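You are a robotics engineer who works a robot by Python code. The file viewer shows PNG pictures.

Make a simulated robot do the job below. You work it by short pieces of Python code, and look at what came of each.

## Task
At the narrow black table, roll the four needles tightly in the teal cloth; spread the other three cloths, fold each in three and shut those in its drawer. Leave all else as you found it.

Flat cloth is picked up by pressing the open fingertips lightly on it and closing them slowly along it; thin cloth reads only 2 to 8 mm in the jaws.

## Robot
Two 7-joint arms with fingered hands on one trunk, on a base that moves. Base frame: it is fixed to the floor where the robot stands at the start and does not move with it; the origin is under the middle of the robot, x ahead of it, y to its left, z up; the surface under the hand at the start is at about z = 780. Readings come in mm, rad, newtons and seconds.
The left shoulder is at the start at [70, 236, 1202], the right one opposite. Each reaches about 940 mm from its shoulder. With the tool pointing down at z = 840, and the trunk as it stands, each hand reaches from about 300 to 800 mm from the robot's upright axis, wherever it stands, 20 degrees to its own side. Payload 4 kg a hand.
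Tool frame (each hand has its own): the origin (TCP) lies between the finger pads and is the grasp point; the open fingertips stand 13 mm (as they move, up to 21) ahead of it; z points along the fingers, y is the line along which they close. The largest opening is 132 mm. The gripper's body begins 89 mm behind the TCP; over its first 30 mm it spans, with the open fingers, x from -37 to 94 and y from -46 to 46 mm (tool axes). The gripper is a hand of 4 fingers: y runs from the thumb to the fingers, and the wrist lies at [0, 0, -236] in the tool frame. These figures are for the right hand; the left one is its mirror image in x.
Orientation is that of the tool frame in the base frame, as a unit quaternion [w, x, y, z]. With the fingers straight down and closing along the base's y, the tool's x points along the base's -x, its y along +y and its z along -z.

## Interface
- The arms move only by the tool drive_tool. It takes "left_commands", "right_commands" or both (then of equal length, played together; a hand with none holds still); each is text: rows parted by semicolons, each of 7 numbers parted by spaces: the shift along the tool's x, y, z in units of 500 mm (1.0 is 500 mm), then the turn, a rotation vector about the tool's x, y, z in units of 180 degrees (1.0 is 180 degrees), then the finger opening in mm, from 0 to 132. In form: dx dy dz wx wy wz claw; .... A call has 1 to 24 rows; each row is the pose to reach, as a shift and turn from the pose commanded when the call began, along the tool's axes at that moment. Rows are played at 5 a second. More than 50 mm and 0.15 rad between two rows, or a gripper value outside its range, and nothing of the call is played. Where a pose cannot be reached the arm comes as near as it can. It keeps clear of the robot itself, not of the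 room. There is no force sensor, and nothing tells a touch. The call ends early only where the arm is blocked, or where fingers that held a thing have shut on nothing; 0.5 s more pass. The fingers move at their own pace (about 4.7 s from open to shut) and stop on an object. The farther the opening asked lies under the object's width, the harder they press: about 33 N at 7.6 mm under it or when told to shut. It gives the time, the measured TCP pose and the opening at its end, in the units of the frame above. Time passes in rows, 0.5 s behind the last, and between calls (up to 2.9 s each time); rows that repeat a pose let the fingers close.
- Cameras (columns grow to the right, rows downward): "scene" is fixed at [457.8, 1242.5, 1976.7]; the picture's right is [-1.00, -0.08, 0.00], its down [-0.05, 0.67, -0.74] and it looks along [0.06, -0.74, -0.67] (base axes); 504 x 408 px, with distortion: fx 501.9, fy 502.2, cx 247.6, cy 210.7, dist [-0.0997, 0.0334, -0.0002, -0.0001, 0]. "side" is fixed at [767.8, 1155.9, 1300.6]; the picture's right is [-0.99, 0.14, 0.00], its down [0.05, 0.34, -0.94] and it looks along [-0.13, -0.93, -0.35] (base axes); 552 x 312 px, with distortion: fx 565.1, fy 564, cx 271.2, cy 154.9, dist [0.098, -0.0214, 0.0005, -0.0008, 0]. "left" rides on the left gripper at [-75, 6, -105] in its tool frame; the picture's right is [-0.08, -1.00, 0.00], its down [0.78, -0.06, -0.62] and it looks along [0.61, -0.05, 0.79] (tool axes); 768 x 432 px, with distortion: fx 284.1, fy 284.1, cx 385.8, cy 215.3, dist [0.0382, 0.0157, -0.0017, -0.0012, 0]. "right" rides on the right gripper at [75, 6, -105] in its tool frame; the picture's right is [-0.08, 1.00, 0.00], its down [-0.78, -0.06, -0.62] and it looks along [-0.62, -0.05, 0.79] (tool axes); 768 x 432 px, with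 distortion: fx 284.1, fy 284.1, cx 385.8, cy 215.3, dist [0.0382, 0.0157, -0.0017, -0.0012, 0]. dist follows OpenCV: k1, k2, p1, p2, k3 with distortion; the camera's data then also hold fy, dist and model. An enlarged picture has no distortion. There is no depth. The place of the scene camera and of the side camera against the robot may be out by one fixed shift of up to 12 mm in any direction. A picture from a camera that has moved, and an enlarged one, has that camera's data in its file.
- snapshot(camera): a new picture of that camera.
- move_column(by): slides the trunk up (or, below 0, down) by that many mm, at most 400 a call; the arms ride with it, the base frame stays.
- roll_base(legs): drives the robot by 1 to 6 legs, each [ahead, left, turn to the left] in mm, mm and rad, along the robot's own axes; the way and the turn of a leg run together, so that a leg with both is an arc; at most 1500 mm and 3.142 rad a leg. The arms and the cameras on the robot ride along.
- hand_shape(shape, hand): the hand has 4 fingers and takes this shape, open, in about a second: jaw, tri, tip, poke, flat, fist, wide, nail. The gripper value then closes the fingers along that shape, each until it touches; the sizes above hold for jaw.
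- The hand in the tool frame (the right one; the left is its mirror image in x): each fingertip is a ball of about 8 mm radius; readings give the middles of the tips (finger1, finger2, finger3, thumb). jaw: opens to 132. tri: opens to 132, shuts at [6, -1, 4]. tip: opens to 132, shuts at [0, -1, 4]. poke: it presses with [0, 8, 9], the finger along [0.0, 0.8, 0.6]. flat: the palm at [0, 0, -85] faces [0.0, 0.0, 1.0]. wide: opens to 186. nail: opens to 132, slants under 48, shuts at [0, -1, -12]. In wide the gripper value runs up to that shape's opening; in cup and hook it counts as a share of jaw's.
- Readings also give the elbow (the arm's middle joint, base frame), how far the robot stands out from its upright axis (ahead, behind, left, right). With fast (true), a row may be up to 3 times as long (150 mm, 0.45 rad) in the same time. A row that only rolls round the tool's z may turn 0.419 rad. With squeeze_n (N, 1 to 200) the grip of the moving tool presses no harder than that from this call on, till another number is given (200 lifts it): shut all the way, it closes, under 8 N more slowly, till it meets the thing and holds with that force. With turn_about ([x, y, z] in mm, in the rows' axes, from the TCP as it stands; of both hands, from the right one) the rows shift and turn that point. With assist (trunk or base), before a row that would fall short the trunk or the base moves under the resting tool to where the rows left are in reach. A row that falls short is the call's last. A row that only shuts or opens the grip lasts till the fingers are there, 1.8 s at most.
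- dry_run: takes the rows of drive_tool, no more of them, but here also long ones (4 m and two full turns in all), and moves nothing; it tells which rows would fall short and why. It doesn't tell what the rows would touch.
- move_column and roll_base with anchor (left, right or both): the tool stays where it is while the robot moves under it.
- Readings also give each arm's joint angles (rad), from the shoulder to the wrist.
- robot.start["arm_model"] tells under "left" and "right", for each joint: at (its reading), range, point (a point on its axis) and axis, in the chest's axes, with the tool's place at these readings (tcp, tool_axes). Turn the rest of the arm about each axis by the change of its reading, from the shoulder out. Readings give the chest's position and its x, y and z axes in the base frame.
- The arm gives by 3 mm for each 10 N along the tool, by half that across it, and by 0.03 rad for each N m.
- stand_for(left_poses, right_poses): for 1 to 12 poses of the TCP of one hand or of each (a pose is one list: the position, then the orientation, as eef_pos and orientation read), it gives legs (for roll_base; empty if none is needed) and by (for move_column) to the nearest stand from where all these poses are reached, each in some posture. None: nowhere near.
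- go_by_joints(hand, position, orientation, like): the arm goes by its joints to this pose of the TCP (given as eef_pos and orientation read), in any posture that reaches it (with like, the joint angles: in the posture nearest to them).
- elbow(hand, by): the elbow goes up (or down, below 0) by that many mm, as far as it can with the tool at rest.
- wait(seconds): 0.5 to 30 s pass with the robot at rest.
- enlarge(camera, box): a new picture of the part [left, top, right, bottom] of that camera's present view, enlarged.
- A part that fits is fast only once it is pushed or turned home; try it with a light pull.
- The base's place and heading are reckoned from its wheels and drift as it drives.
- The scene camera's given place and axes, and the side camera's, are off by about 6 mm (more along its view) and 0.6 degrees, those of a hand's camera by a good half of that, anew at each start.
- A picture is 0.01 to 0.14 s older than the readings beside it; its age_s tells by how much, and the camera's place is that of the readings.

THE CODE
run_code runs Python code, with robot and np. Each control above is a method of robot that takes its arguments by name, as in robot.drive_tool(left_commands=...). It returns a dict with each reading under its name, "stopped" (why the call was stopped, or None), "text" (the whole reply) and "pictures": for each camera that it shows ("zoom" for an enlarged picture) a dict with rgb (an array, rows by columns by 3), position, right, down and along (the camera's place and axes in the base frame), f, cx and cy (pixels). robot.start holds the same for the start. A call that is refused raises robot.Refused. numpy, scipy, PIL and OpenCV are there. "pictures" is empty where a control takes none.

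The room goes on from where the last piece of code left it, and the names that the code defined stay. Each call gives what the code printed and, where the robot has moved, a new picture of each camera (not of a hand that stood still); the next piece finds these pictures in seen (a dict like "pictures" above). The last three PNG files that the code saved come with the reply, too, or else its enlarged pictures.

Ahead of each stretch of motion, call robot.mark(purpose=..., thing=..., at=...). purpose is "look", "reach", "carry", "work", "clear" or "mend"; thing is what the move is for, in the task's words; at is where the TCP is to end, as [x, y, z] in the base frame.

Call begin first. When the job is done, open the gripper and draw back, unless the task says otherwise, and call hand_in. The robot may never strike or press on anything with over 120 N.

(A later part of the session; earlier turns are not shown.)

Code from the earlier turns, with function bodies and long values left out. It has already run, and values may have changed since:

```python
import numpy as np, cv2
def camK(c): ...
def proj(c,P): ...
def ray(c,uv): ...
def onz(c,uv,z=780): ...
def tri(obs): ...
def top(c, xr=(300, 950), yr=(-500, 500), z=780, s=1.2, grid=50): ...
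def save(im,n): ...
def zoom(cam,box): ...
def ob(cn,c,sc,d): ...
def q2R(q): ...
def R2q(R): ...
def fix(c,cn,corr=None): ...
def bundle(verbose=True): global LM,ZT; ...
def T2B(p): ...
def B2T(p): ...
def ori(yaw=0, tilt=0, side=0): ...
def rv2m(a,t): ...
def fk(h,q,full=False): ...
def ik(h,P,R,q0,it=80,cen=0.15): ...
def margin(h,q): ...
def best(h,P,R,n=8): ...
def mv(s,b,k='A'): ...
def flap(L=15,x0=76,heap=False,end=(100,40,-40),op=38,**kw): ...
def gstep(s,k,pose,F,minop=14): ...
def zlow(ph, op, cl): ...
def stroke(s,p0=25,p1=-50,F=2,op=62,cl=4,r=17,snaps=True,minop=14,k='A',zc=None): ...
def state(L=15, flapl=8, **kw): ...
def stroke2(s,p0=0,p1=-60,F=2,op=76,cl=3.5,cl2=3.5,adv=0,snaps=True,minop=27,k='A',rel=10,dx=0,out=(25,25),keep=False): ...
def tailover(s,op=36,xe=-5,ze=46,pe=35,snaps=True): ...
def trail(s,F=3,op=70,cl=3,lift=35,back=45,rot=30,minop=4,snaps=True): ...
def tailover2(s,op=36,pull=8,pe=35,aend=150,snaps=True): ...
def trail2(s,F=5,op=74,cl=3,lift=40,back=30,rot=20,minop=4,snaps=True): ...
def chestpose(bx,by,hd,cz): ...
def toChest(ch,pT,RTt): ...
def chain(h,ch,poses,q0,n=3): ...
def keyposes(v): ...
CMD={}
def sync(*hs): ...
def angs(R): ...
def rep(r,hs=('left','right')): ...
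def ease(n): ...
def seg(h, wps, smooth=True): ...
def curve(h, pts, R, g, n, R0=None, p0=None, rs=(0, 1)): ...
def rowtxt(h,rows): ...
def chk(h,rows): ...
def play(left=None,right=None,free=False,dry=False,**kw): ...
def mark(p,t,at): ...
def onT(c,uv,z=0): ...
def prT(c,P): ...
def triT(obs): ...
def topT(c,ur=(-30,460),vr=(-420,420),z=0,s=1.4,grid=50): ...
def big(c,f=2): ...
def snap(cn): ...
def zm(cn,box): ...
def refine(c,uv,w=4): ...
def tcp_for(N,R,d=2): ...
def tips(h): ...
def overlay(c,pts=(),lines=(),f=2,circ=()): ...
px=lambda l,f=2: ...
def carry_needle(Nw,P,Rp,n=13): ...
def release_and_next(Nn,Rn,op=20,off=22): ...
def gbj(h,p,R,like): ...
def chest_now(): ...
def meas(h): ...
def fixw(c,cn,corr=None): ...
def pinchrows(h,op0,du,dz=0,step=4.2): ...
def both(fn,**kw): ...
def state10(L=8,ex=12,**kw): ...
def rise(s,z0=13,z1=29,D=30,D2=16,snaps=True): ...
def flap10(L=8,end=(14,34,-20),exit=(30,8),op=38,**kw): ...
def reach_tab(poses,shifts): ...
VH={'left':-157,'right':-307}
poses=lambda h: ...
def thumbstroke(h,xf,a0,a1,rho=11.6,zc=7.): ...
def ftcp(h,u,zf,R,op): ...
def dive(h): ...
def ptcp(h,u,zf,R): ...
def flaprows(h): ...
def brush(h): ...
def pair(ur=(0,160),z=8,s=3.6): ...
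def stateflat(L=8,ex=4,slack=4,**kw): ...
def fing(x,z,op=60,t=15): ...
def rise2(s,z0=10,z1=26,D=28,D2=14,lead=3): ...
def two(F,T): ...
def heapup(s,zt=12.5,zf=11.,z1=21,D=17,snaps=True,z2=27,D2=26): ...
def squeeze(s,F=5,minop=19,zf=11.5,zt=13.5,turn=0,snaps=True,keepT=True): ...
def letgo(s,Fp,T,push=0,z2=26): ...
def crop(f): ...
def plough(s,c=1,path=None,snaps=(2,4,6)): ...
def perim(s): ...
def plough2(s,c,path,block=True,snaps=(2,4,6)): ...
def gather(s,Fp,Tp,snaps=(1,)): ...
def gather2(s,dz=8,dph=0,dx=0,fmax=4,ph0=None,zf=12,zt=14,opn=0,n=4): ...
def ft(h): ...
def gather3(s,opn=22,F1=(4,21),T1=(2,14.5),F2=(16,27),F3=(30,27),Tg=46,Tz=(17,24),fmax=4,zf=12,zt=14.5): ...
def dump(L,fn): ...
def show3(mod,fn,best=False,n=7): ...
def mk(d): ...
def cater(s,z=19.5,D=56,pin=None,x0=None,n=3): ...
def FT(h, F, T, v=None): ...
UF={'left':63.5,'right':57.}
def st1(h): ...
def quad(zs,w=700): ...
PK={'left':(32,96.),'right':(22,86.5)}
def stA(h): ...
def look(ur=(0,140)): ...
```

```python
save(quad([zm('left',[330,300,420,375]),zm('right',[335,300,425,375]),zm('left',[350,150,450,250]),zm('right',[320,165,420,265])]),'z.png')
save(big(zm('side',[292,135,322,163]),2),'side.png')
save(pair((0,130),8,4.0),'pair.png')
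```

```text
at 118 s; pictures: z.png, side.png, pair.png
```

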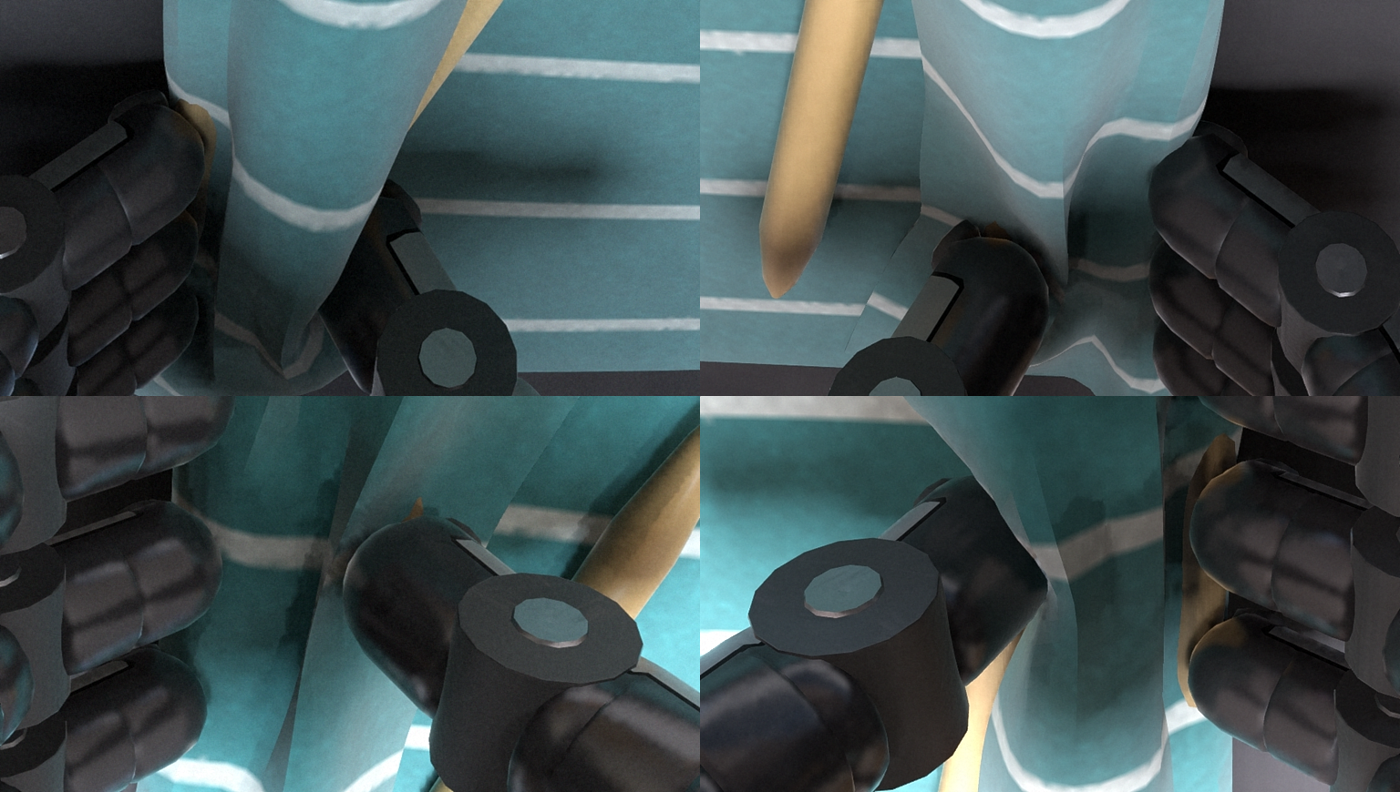

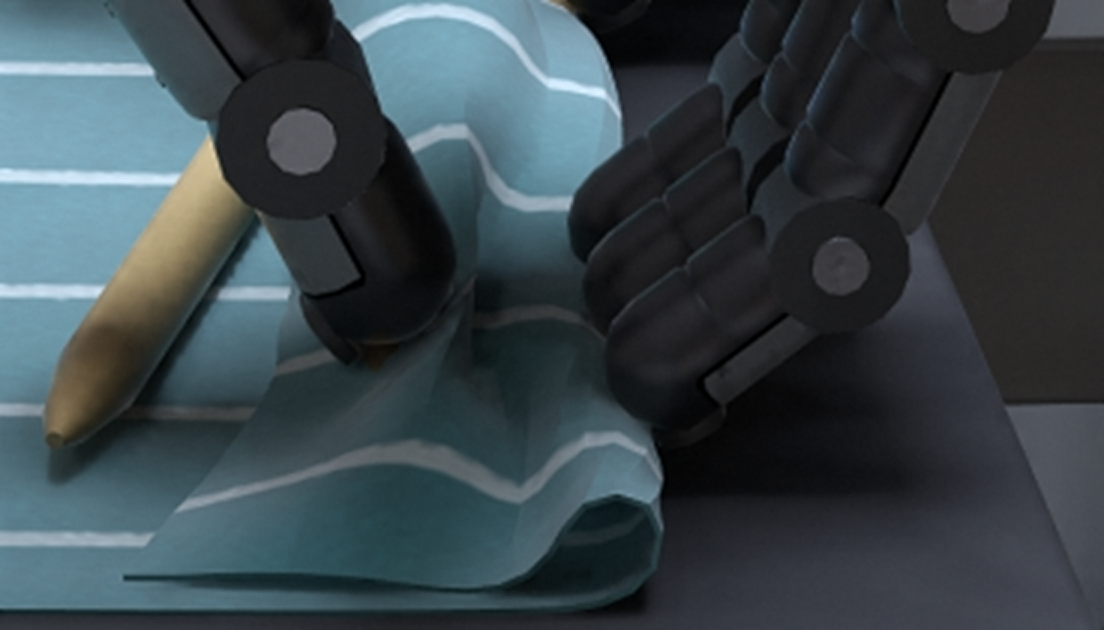

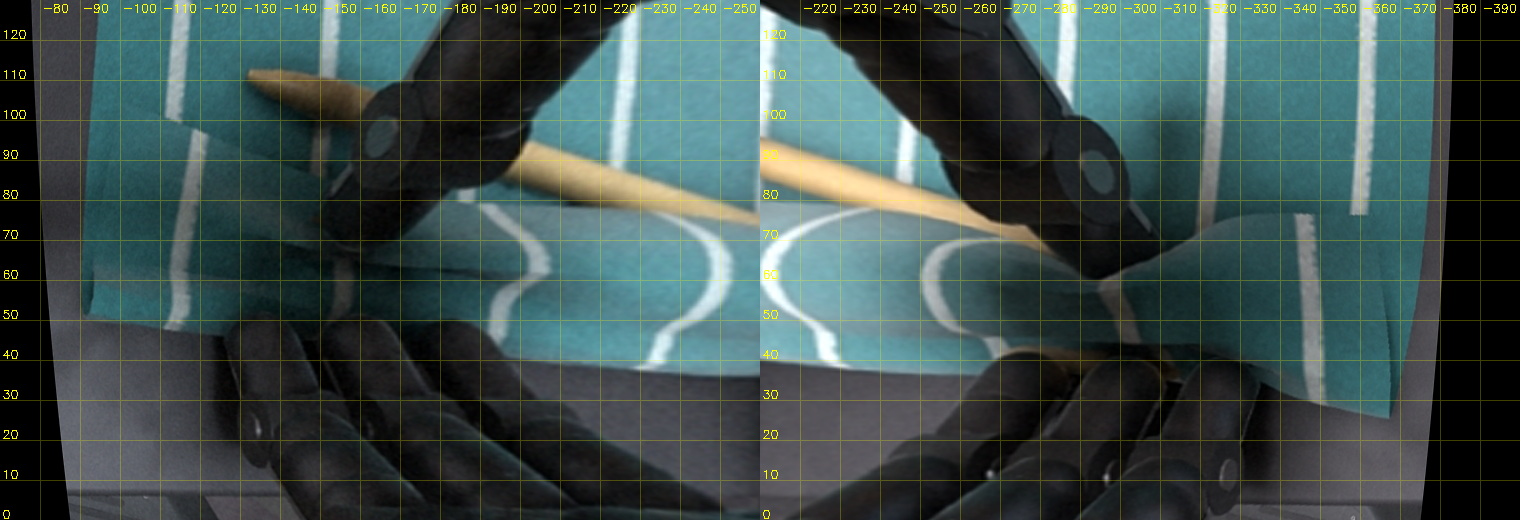

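```python
r=robot.snapshot(camera='left');print([k for k in r.keys()])
for k in r:
    if 'fingertips' in k or 'open' in k or 'eef' in k: print(k,np.round(r[k],1).tolist())
a=zm('right',[270,150,500,400]);b=zm('left',[270,100,540,400]);c=zm('scene',[238,160,288,212]);d=zm('side',[278,125,335,166])
save(quad([a,b,c,d]),'z.png')
save(np.vstack([snap('left')['rgb'],snap('right')['rgb']]),'hands.png')
```

```text
['stopped', 'text', 'taken', 'pictures']
at 118 s; pictures: z.png, hands.png
```

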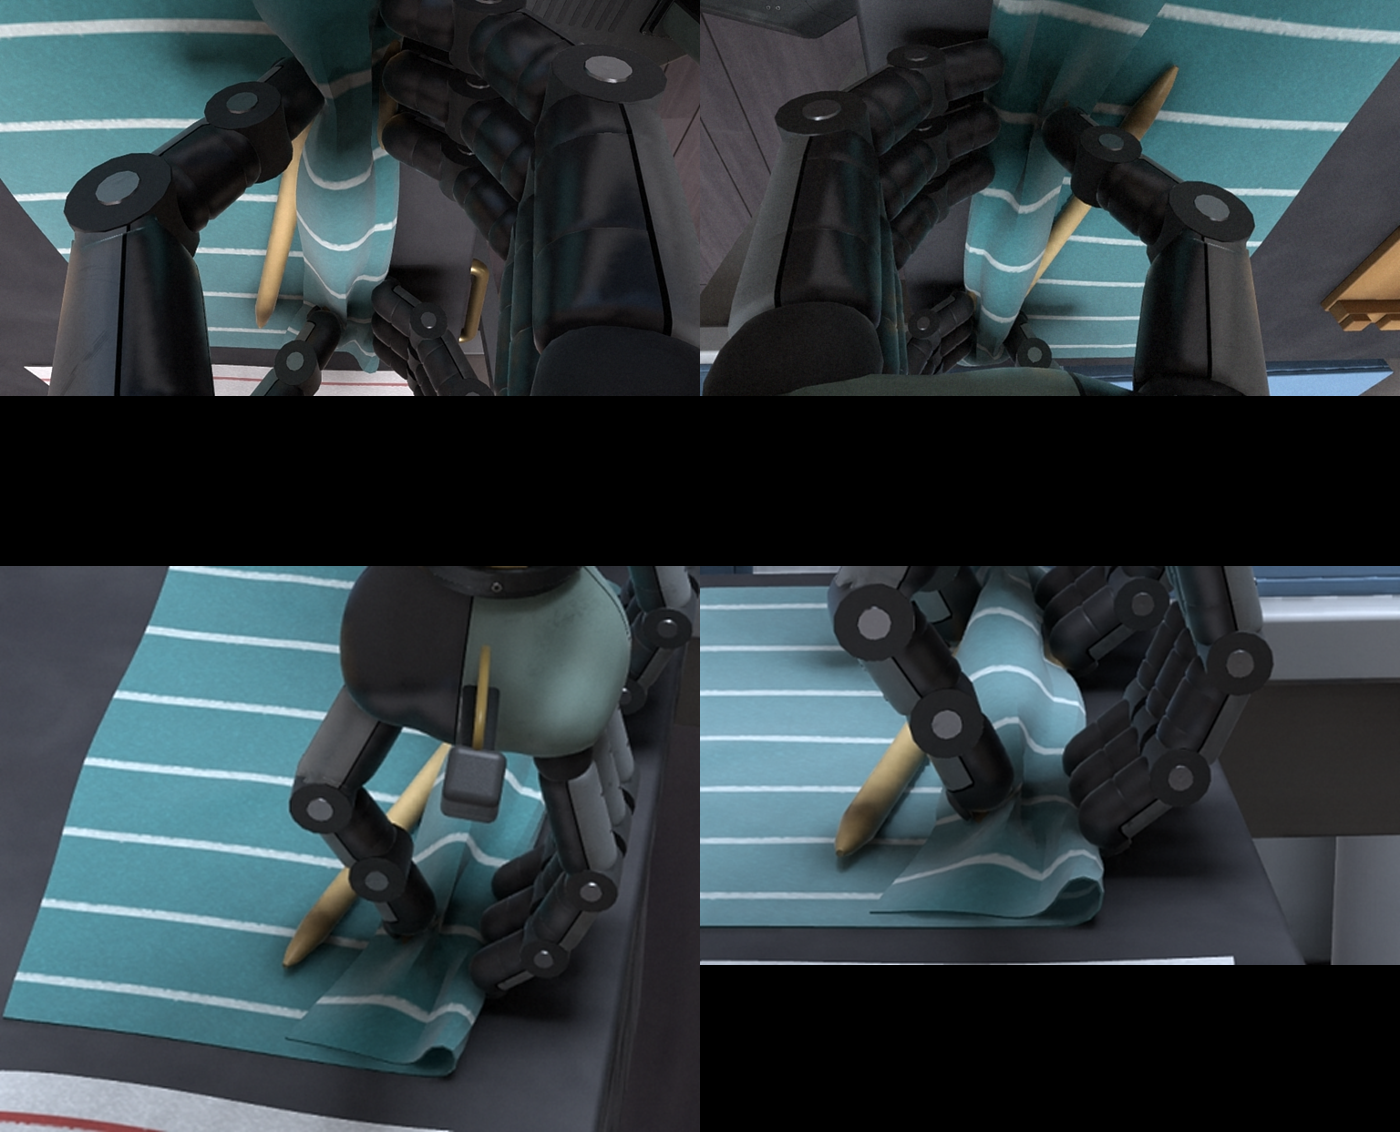

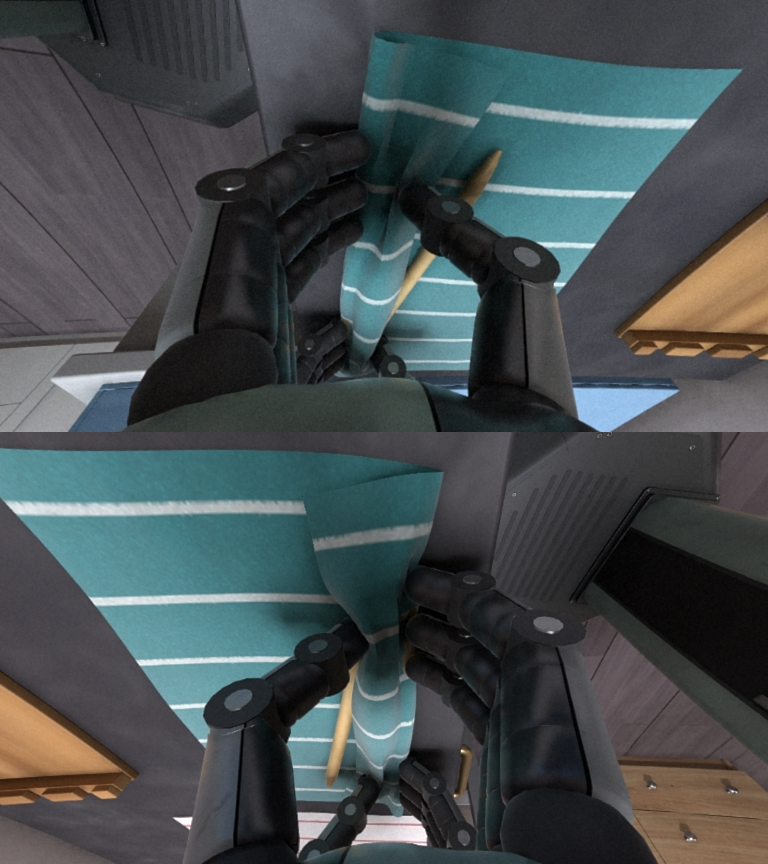

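```python
pL,RL=CMD['left'];pR,RR=CMD['right']
L=[(pL+[0,0,dz],RL,o) for dz,o in((2,17.5),(4,14),(5.5,10),(6.7,6),(7,0),(7,0),(7,0),(7,0),(7.5,0))]
Rr=[(pR+[0,0,0],RR,33),(pR+[1,0,2],RR,38),(pR+[2,0,8],RR,42),(pR+[5,0,17],RR,42),(pR+[9,0,26],RR,42),(pR+[12,0,30],RR,42)]
mark('mend','flap of the teal cloth',L[-1][0])
r=play(left=L,right=Rr,squeeze_n=5)
def look():
    for h in VH: print(h,tips(h).round(1).tolist())
    save(quad([zm('left',[250,100,540,400]),zm('right',[270,100,560,400]),zm('side',[278,122,335,166]),zm('scene',[238,158,298,212])]),'z.png')
look()
```

```text
left t=120.5 [  57.7 -157.1   27. ] {'tilt': 2.6, 'side': 0.1, 'yaw': -179.9} open 7.8 err [-0.3 -0.1 -0.8] q [ 1.86  0.22 -2.12  2.09 -1.04 -0.02  0.46]
right t=120.5 [  60.  -307.5   50. ] {'tilt': 2.5, 'side': 0.4, 'yaw': -179.9} open 40.8 err [-0.2 -0.5 -0.3] q [ 1.8   0.45 -1.98  2.06 -1.19 -0.   -0.23]
left [[46.9, -134.4, 22.5], [47.5, -157.0, 22.3], [48.4, -179.7, 22.8], [66.8, -156.4, 25.0]]
right [[31.4, -330.5, 42.0], [31.2, -307.6, 43.9], [31.4, -284.7, 43.1], [89.8, -307.7, 47.6]]
at 120 s; pictures: scene, right, left, side, z.png
```

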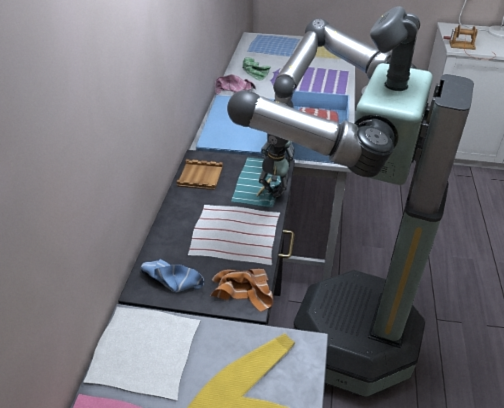

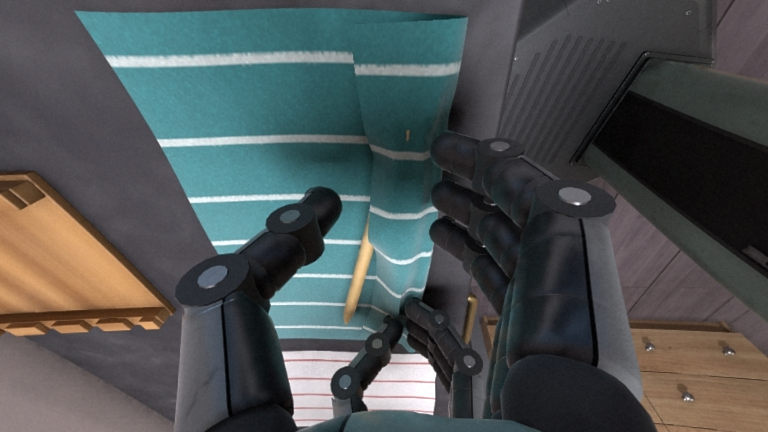

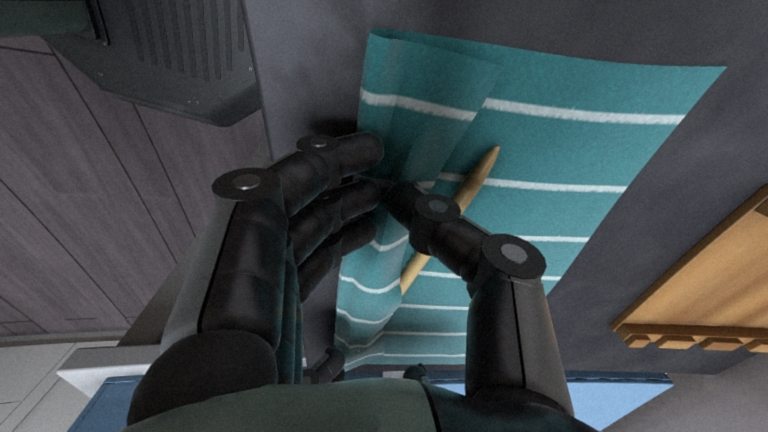

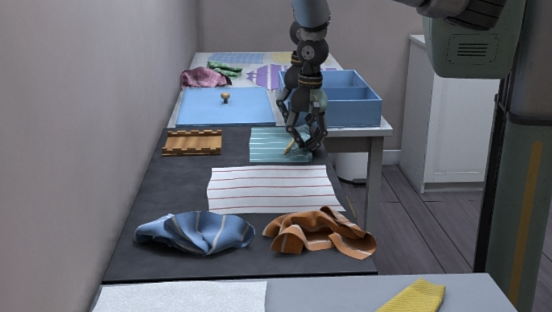

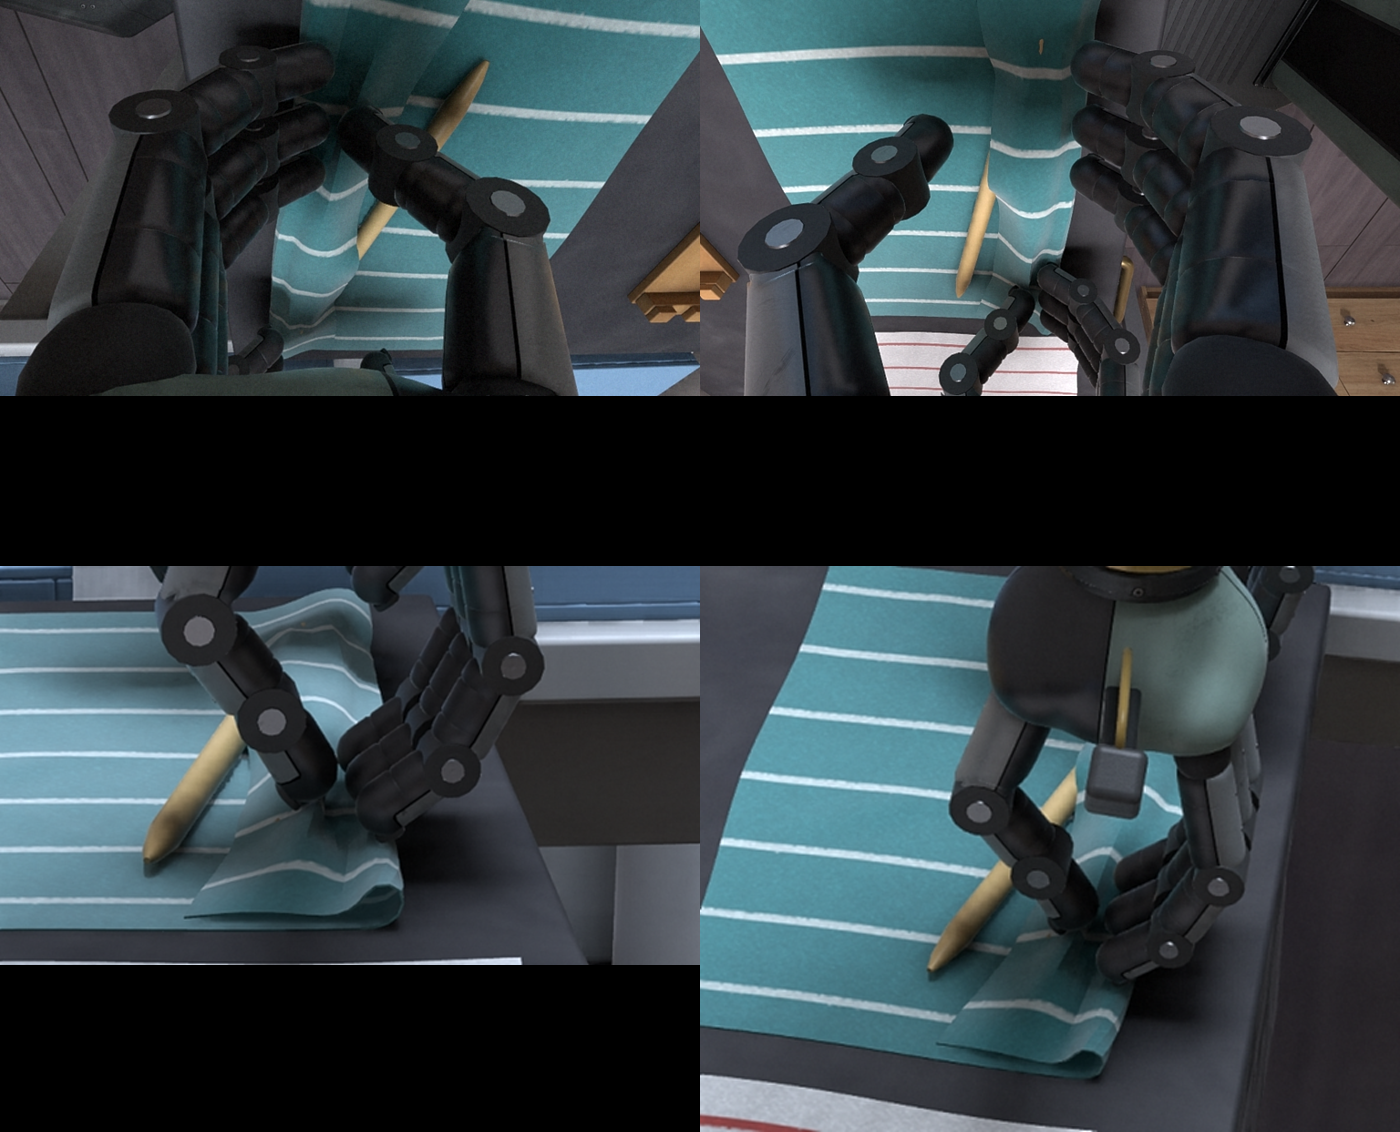

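```python
save(quad([zm('left',[340,140,450,260]),zm('right',[335,250,445,350]),zm('side',[295,138,322,162]),zm('right',[340,100,460,260])]),'z.png')
save(pair((0,130),6,4.0),'pair.png')
```

```text
at 120 s; pictures: z.png, pair.png
```

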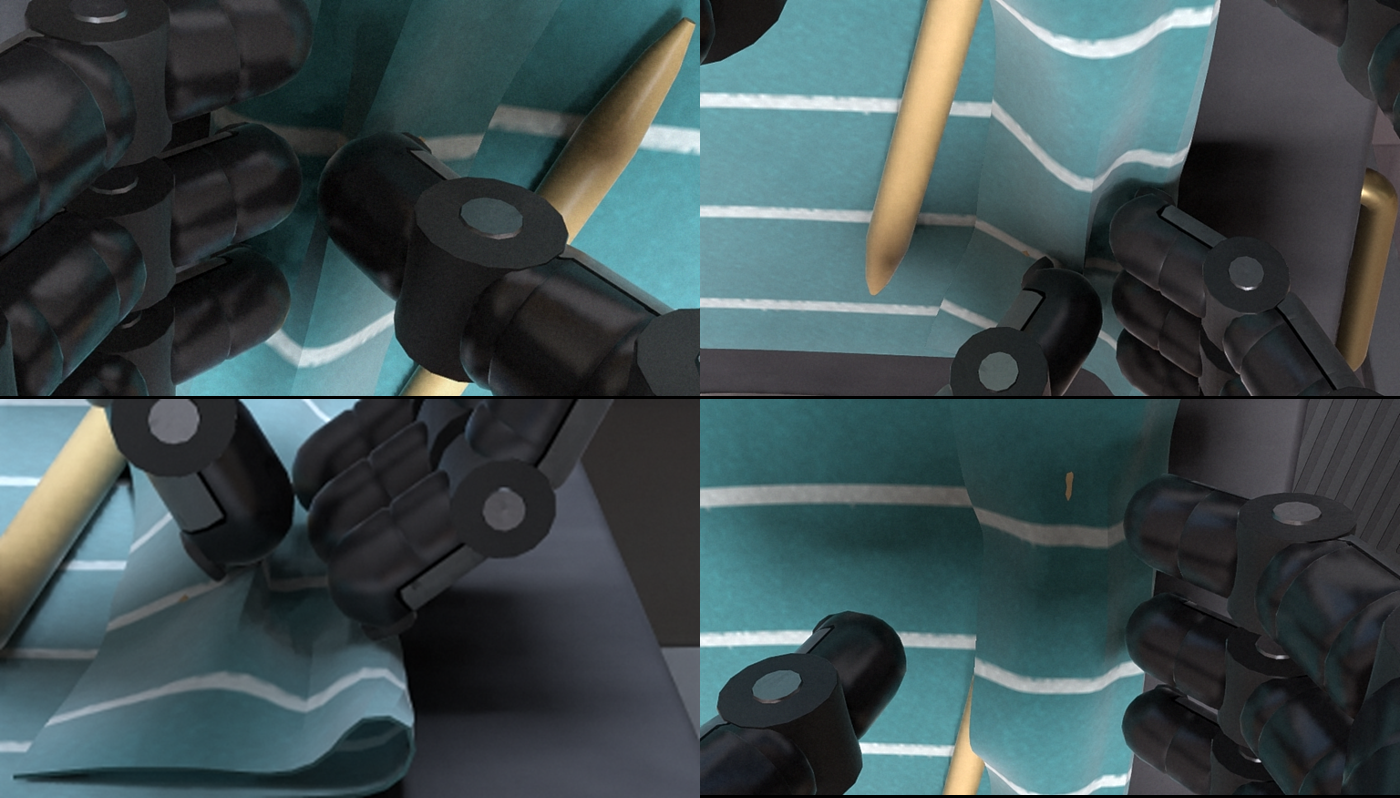

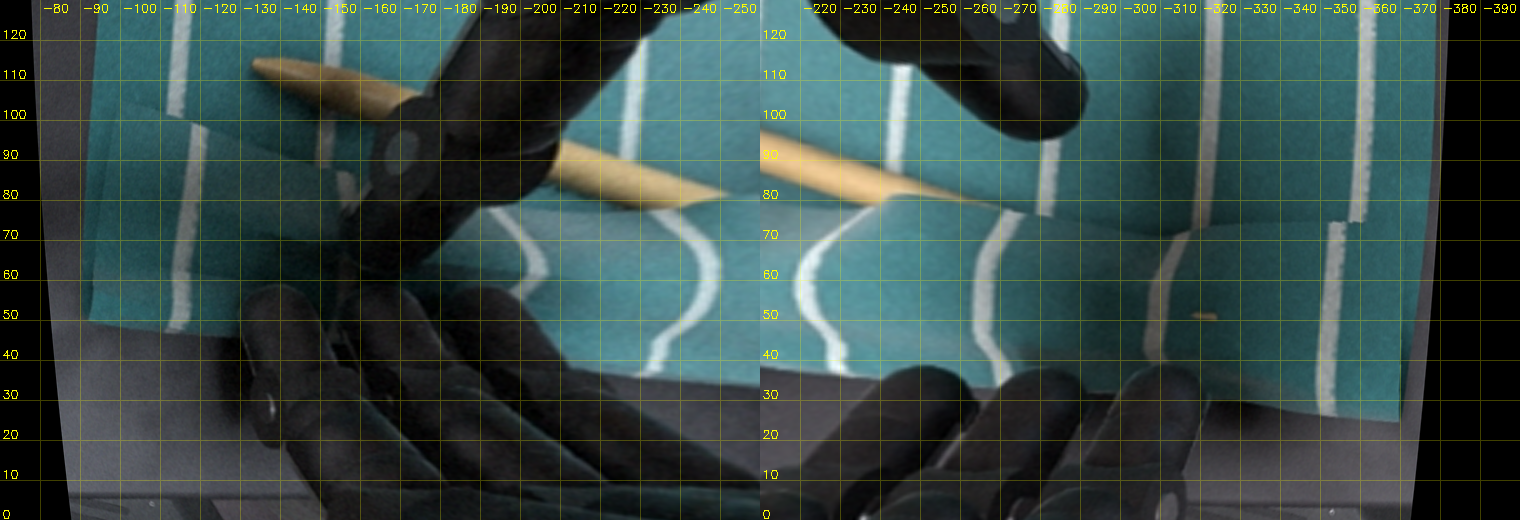

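```python
def TT(h,T,tilt,op,v=None):
    R=ori(180,tilt);return np.array([T[0],VH[h] if v is None else v,T[1]])-R@np.array([0,-10-op/2,4.]),R,op
L=[TT('left',(67.5,23.2),-2,8),TT('left',(67,22.2),-5,13)]+[TT('left',(67-k,22.2),-7,13) for k in(5,11,17,23,27)]
print([(r[0].round(1).tolist(),r[2]) for r in L])
mark('mend','flap of the teal cloth',L[-1][0])
r=play(left=L,squeeze_n=12)
look();save(pair((0,130),6,4.0),'pair.png')
```

```text
[([53.6, -157.0, 27.7], 8), ([50.9, -157.0, 27.6], 13), ([46.1, -157.0, 28.2], 13), ([40.1, -157.0, 28.2], 13), ([34.1, -157.0, 28.2], 13), ([28.1, -157.0, 28.2], 13), ([24.1, -157.0, 28.2], 13)]
left t=122.3 [  23.7 -157.6   27.6] {'tilt': -6.9, 'side': -0.0, 'yaw': 180.0} open 12.4 err [-0.4 -0.6 -0.6] q [ 1.83  0.27 -2.08  2.08 -1.02  0.12  0.42]
left [[9.9, -134.4, 24.4], [9.8, -158.1, 25.1], [8.6, -180.6, 23.9], [39.4, -157.8, 23.1]]
right [[31.4, -330.5, 42.0], [31.2, -307.6, 43.9], [31.4, -284.7, 43.1], [89.8, -307.7, 47.6]]
at 122 s; pictures: scene, left, side, z.png, pair.png
```

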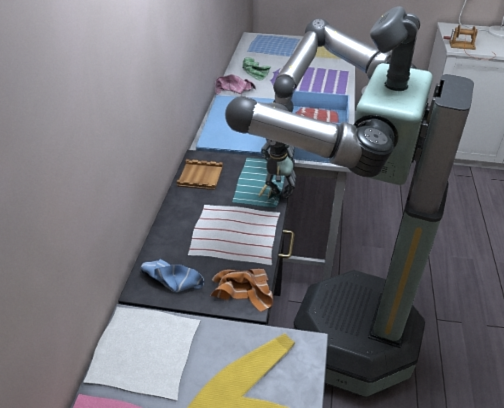

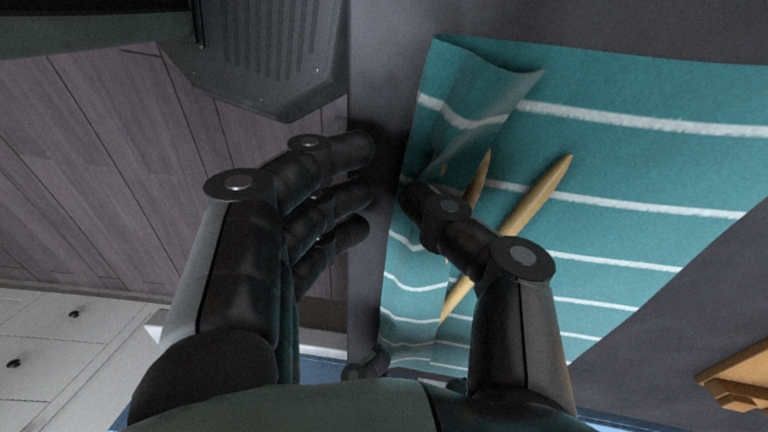

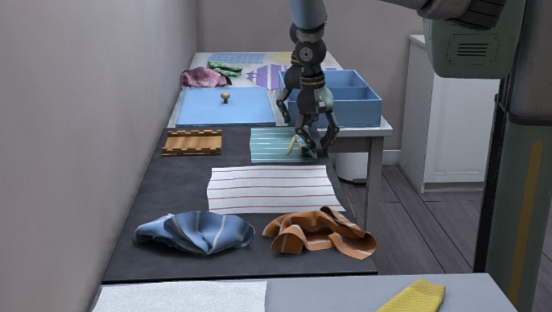

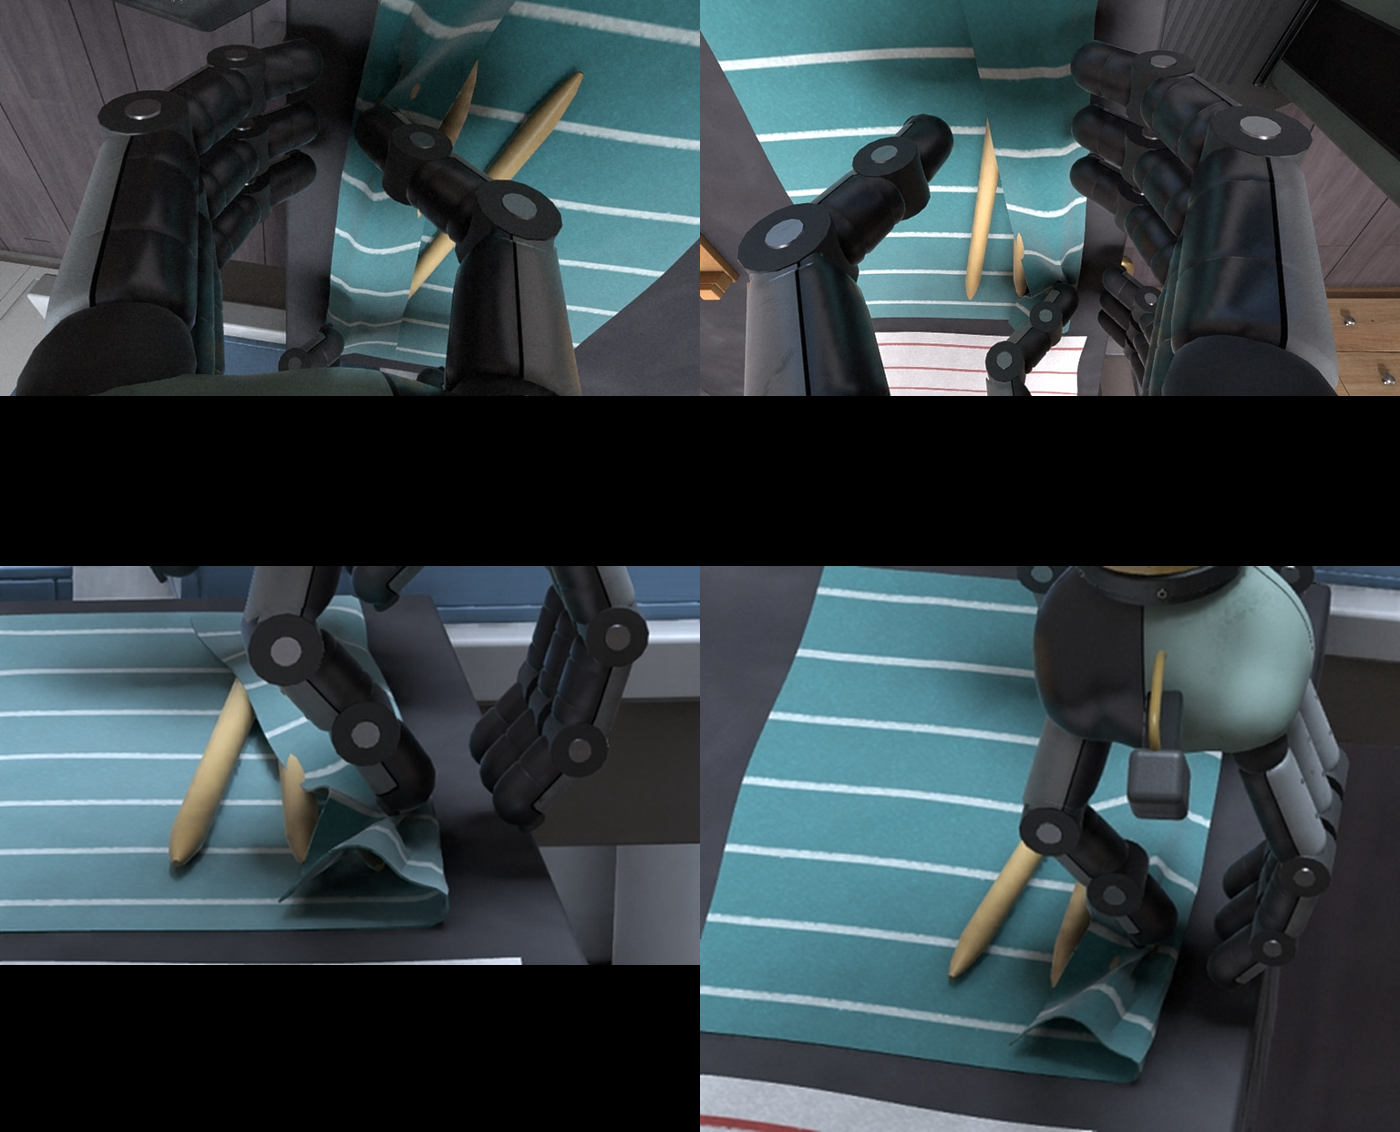

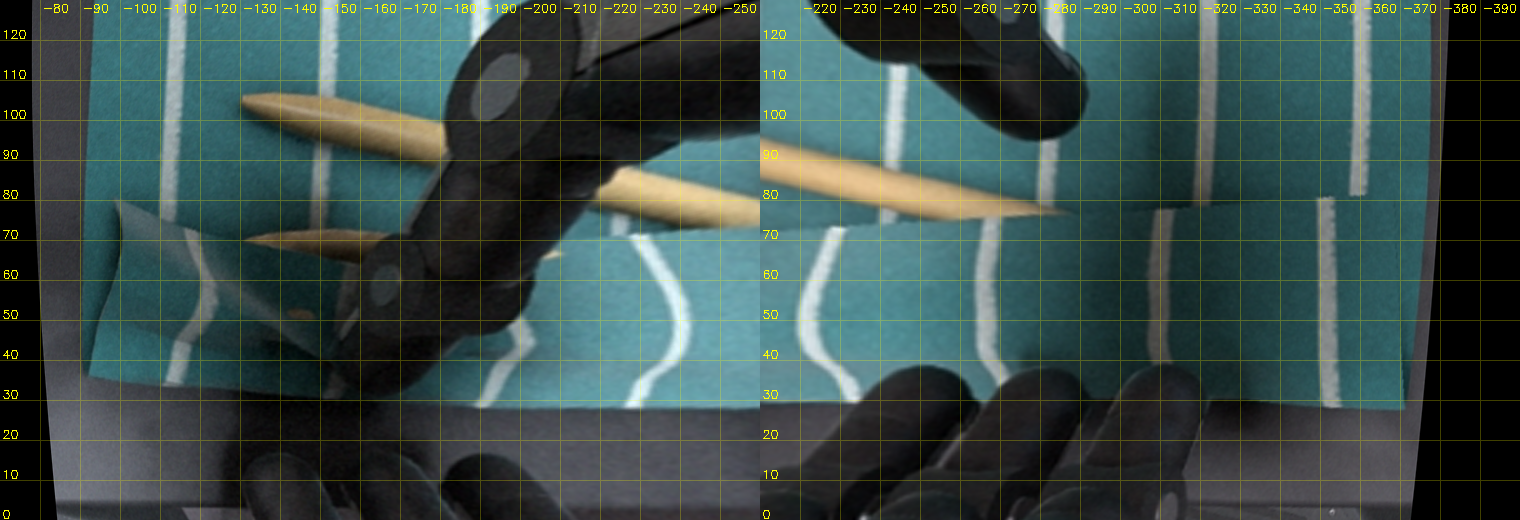

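```python
p0=CMD['left'][0]
L=curve('left',[p0+[0,0,12],(38,-135,50),(56,-106,50)],ori(180,-4),46,8,rs=(.2,1))
Rr=curve('right',[(105,-285,56),(153,-232,44)],ori(180,0),62,8)
mark('reach','flap of the teal cloth',L[-1][0])
play(left=L,right=Rr,dry=True)
r=play(left=L,right=Rr,free=True)
save(quad([zm('left',[250,100,540,400]),zm('right',[230,60,560,400]),zm('side',[278,122,335,166]),zm('scene',[238,158,298,212])]),'z.png')
cl=snap('left');cr=snap('right')
save(np.hstack([topT(cl,(0,220),(-260,-60),6,3.2,10),topT(cr,(0,220),(-380,-150),1,3.2,10)]),'pair.png')
```

```text
{'left': array([14.11 ,  0.008]), 'right': array([18.459,  0.006])} 8
every row is in reach
left fingertips at the last pose, as now bent (base frame): [[477.0, -104.0, 842.0], [475.0, -126.0, 842.0], [473.0, -149.0, 842.0], [505.0, -129.0, 842.0]]
right fingertips at the last pose, as now bent (base frame): [[547.0, -283.0, 837.0], [549.0, -260.0, 838.0], [551.0, -237.0, 837.0], [607.0, -265.0, 839.0]]
left t=125.1 [  56.  -106.    49.8] {'tilt': -4.1, 'side': 0.3, 'yaw': 180.0} open 45.4 err [ 0.   0.  -0.2] q [ 1.92  0.42 -2.13  2.16 -1.04  0.11  0.33]
right t=125.1 [ 153.2 -232.9   43.8] {'tilt': 0.1, 'side': -0.1, 'yaw': 179.9} open 61.3 err [ 0.2 -0.9 -0.2] q [ 1.75  0.13 -1.97  1.57 -1.19  0.18 -0.36]
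at 125 s; pictures: scene, right, left, side, z.png, pair.png
```

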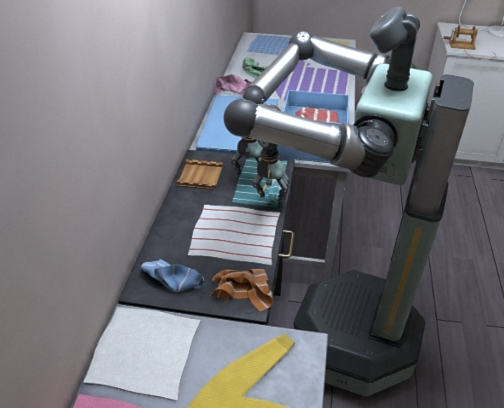

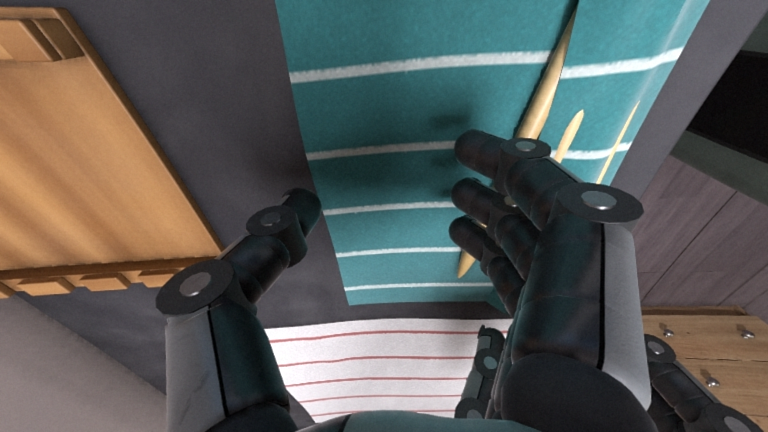

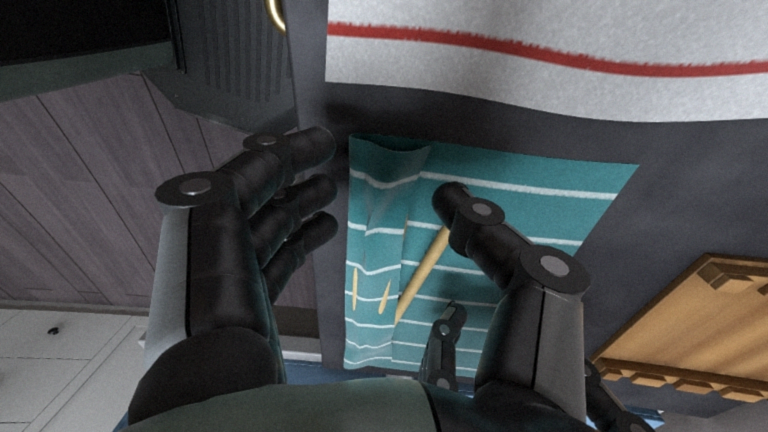

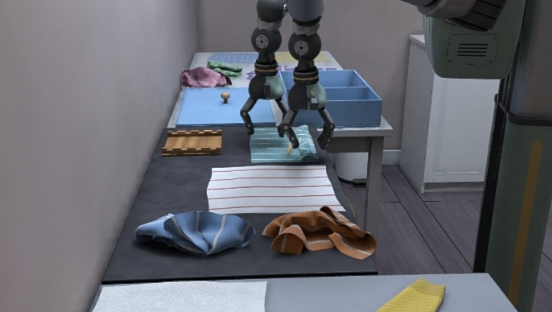

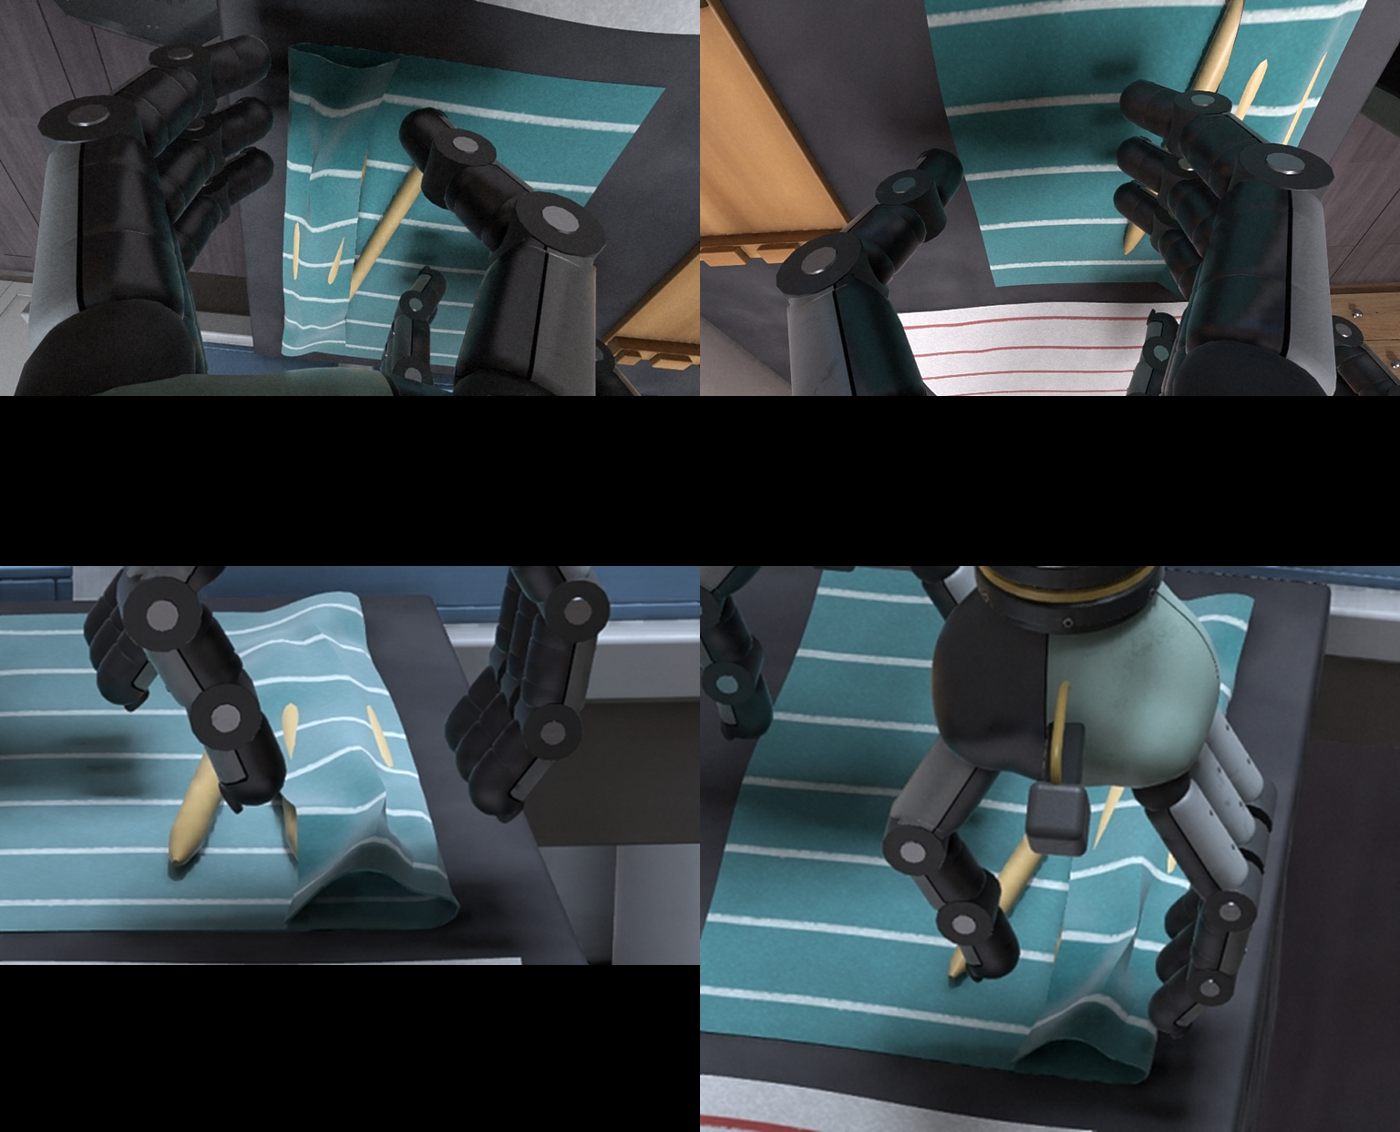

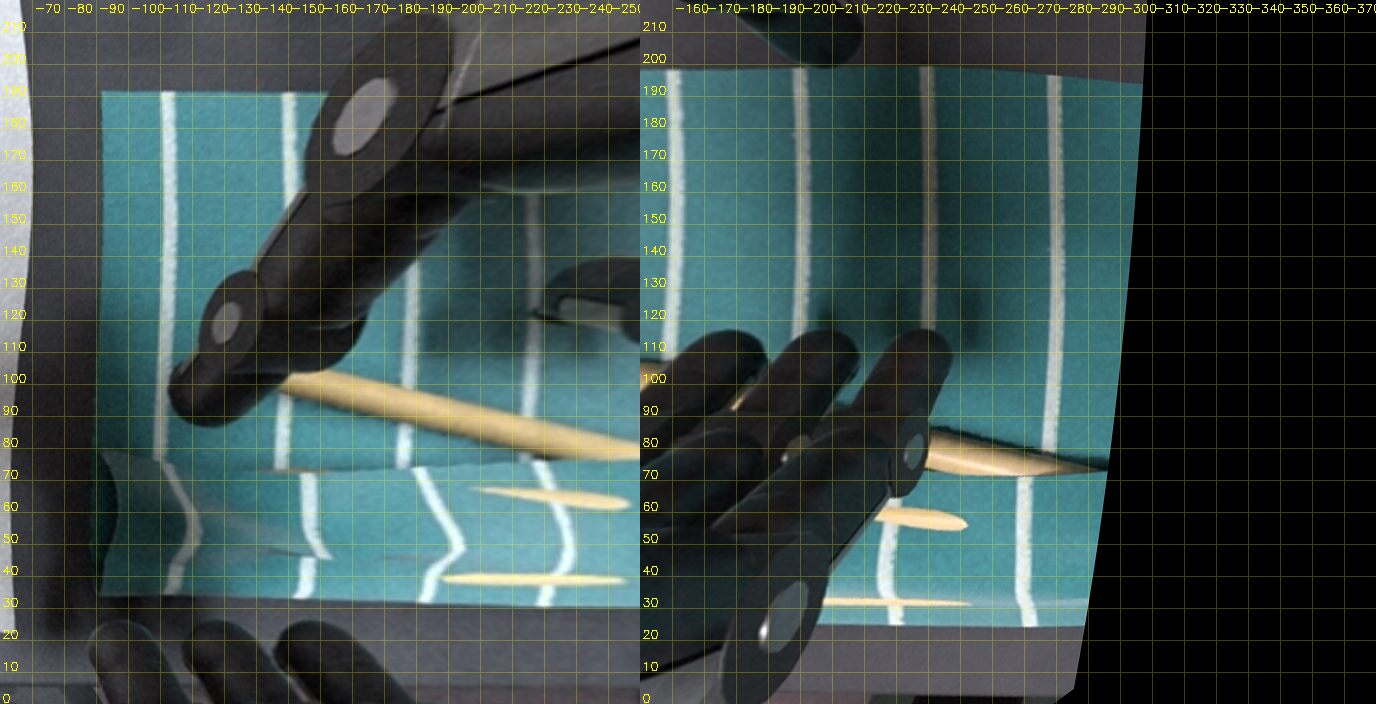

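```python
vL,vR=-102.,-232.
p,R,op=FT('left',(34,18.5),(88,14.6),vL)
L=curve('left',[p+[0,0,12],p],R,op,5)
for t in(83,78,73,68,64): L.append(FT('left',(34+(88-t)*.12,18.5),(t,14.6+(88-t)*.03),vL))
p,R,_=FT('left',(38,18.3),(56.5,16),vL);L+=[(p+[2,0,0],R,5),(p,R,0),(p,R,0),(p,R,0)]
L+=[(p+[dx,0,dz],R,0) for dx,dz in((1,3),(3,8),(6,13),(8,16))]
p,R,op=FT('right',(112,10.7),(190,11.7),vR)
Rr=curve('right',[p+[0,0,10],p],R,op,5)
for t in np.arange(186,142,-4.2): Rr.append(FT('right',(112,10.7),(t,11.7),vR))
p,R,_=FT('right',(112,10.7),(130.1,11.7),vR);Rr+=[(p+[4.5,0,0],R,0),(p+[2.3,0,0],R,0),(p,R,0),(p,R,0),(p,R,0)]
print(len(L),len(Rr))
mark('mend','flap and loose end of the teal cloth',Rr[-1][0])
r=play(left=L,right=Rr,squeeze_n=12)
def look():
    for h in VH: print(h,tips(h).round(1).tolist())
    save(quad([zm('left',[250,100,540,400]),zm('right',[250,60,600,400]),zm('side',[260,122,335,166]),zm('scene',[222,152,298,212])]),'z.png')
look()
```

```text
18 21
left t=129.8 [  54.6 -101.8   38. ] {'tilt': -10.0, 'side': -0.2, 'yaw': 180.0} open 0.0 err [-0.5  0.2  0.2] q [ 1.88  0.44 -2.15  2.09 -1.01  0.2   0.24]
right t=129.8 [ 119.9 -231.4   19. ] {'tilt': 0.3, 'side': -0.1, 'yaw': 179.9} open 0.0 err [-0.2  0.6  3.3] q [ 1.73  0.16 -2.    1.69 -1.16  0.1  -0.28]
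left [[58.1, -78.0, 35.4], [44.6, -101.8, 31.4], [58.1, -125.2, 33.8], [60.3, -102.2, 33.2]]
right [[116.0, -254.2, 12.9], [112.7, -231.6, 12.7], [115.4, -208.4, 13.8], [125.2, -232.4, 15.3]]
at 130 s; pictures: scene, right, left, side, z.png
```

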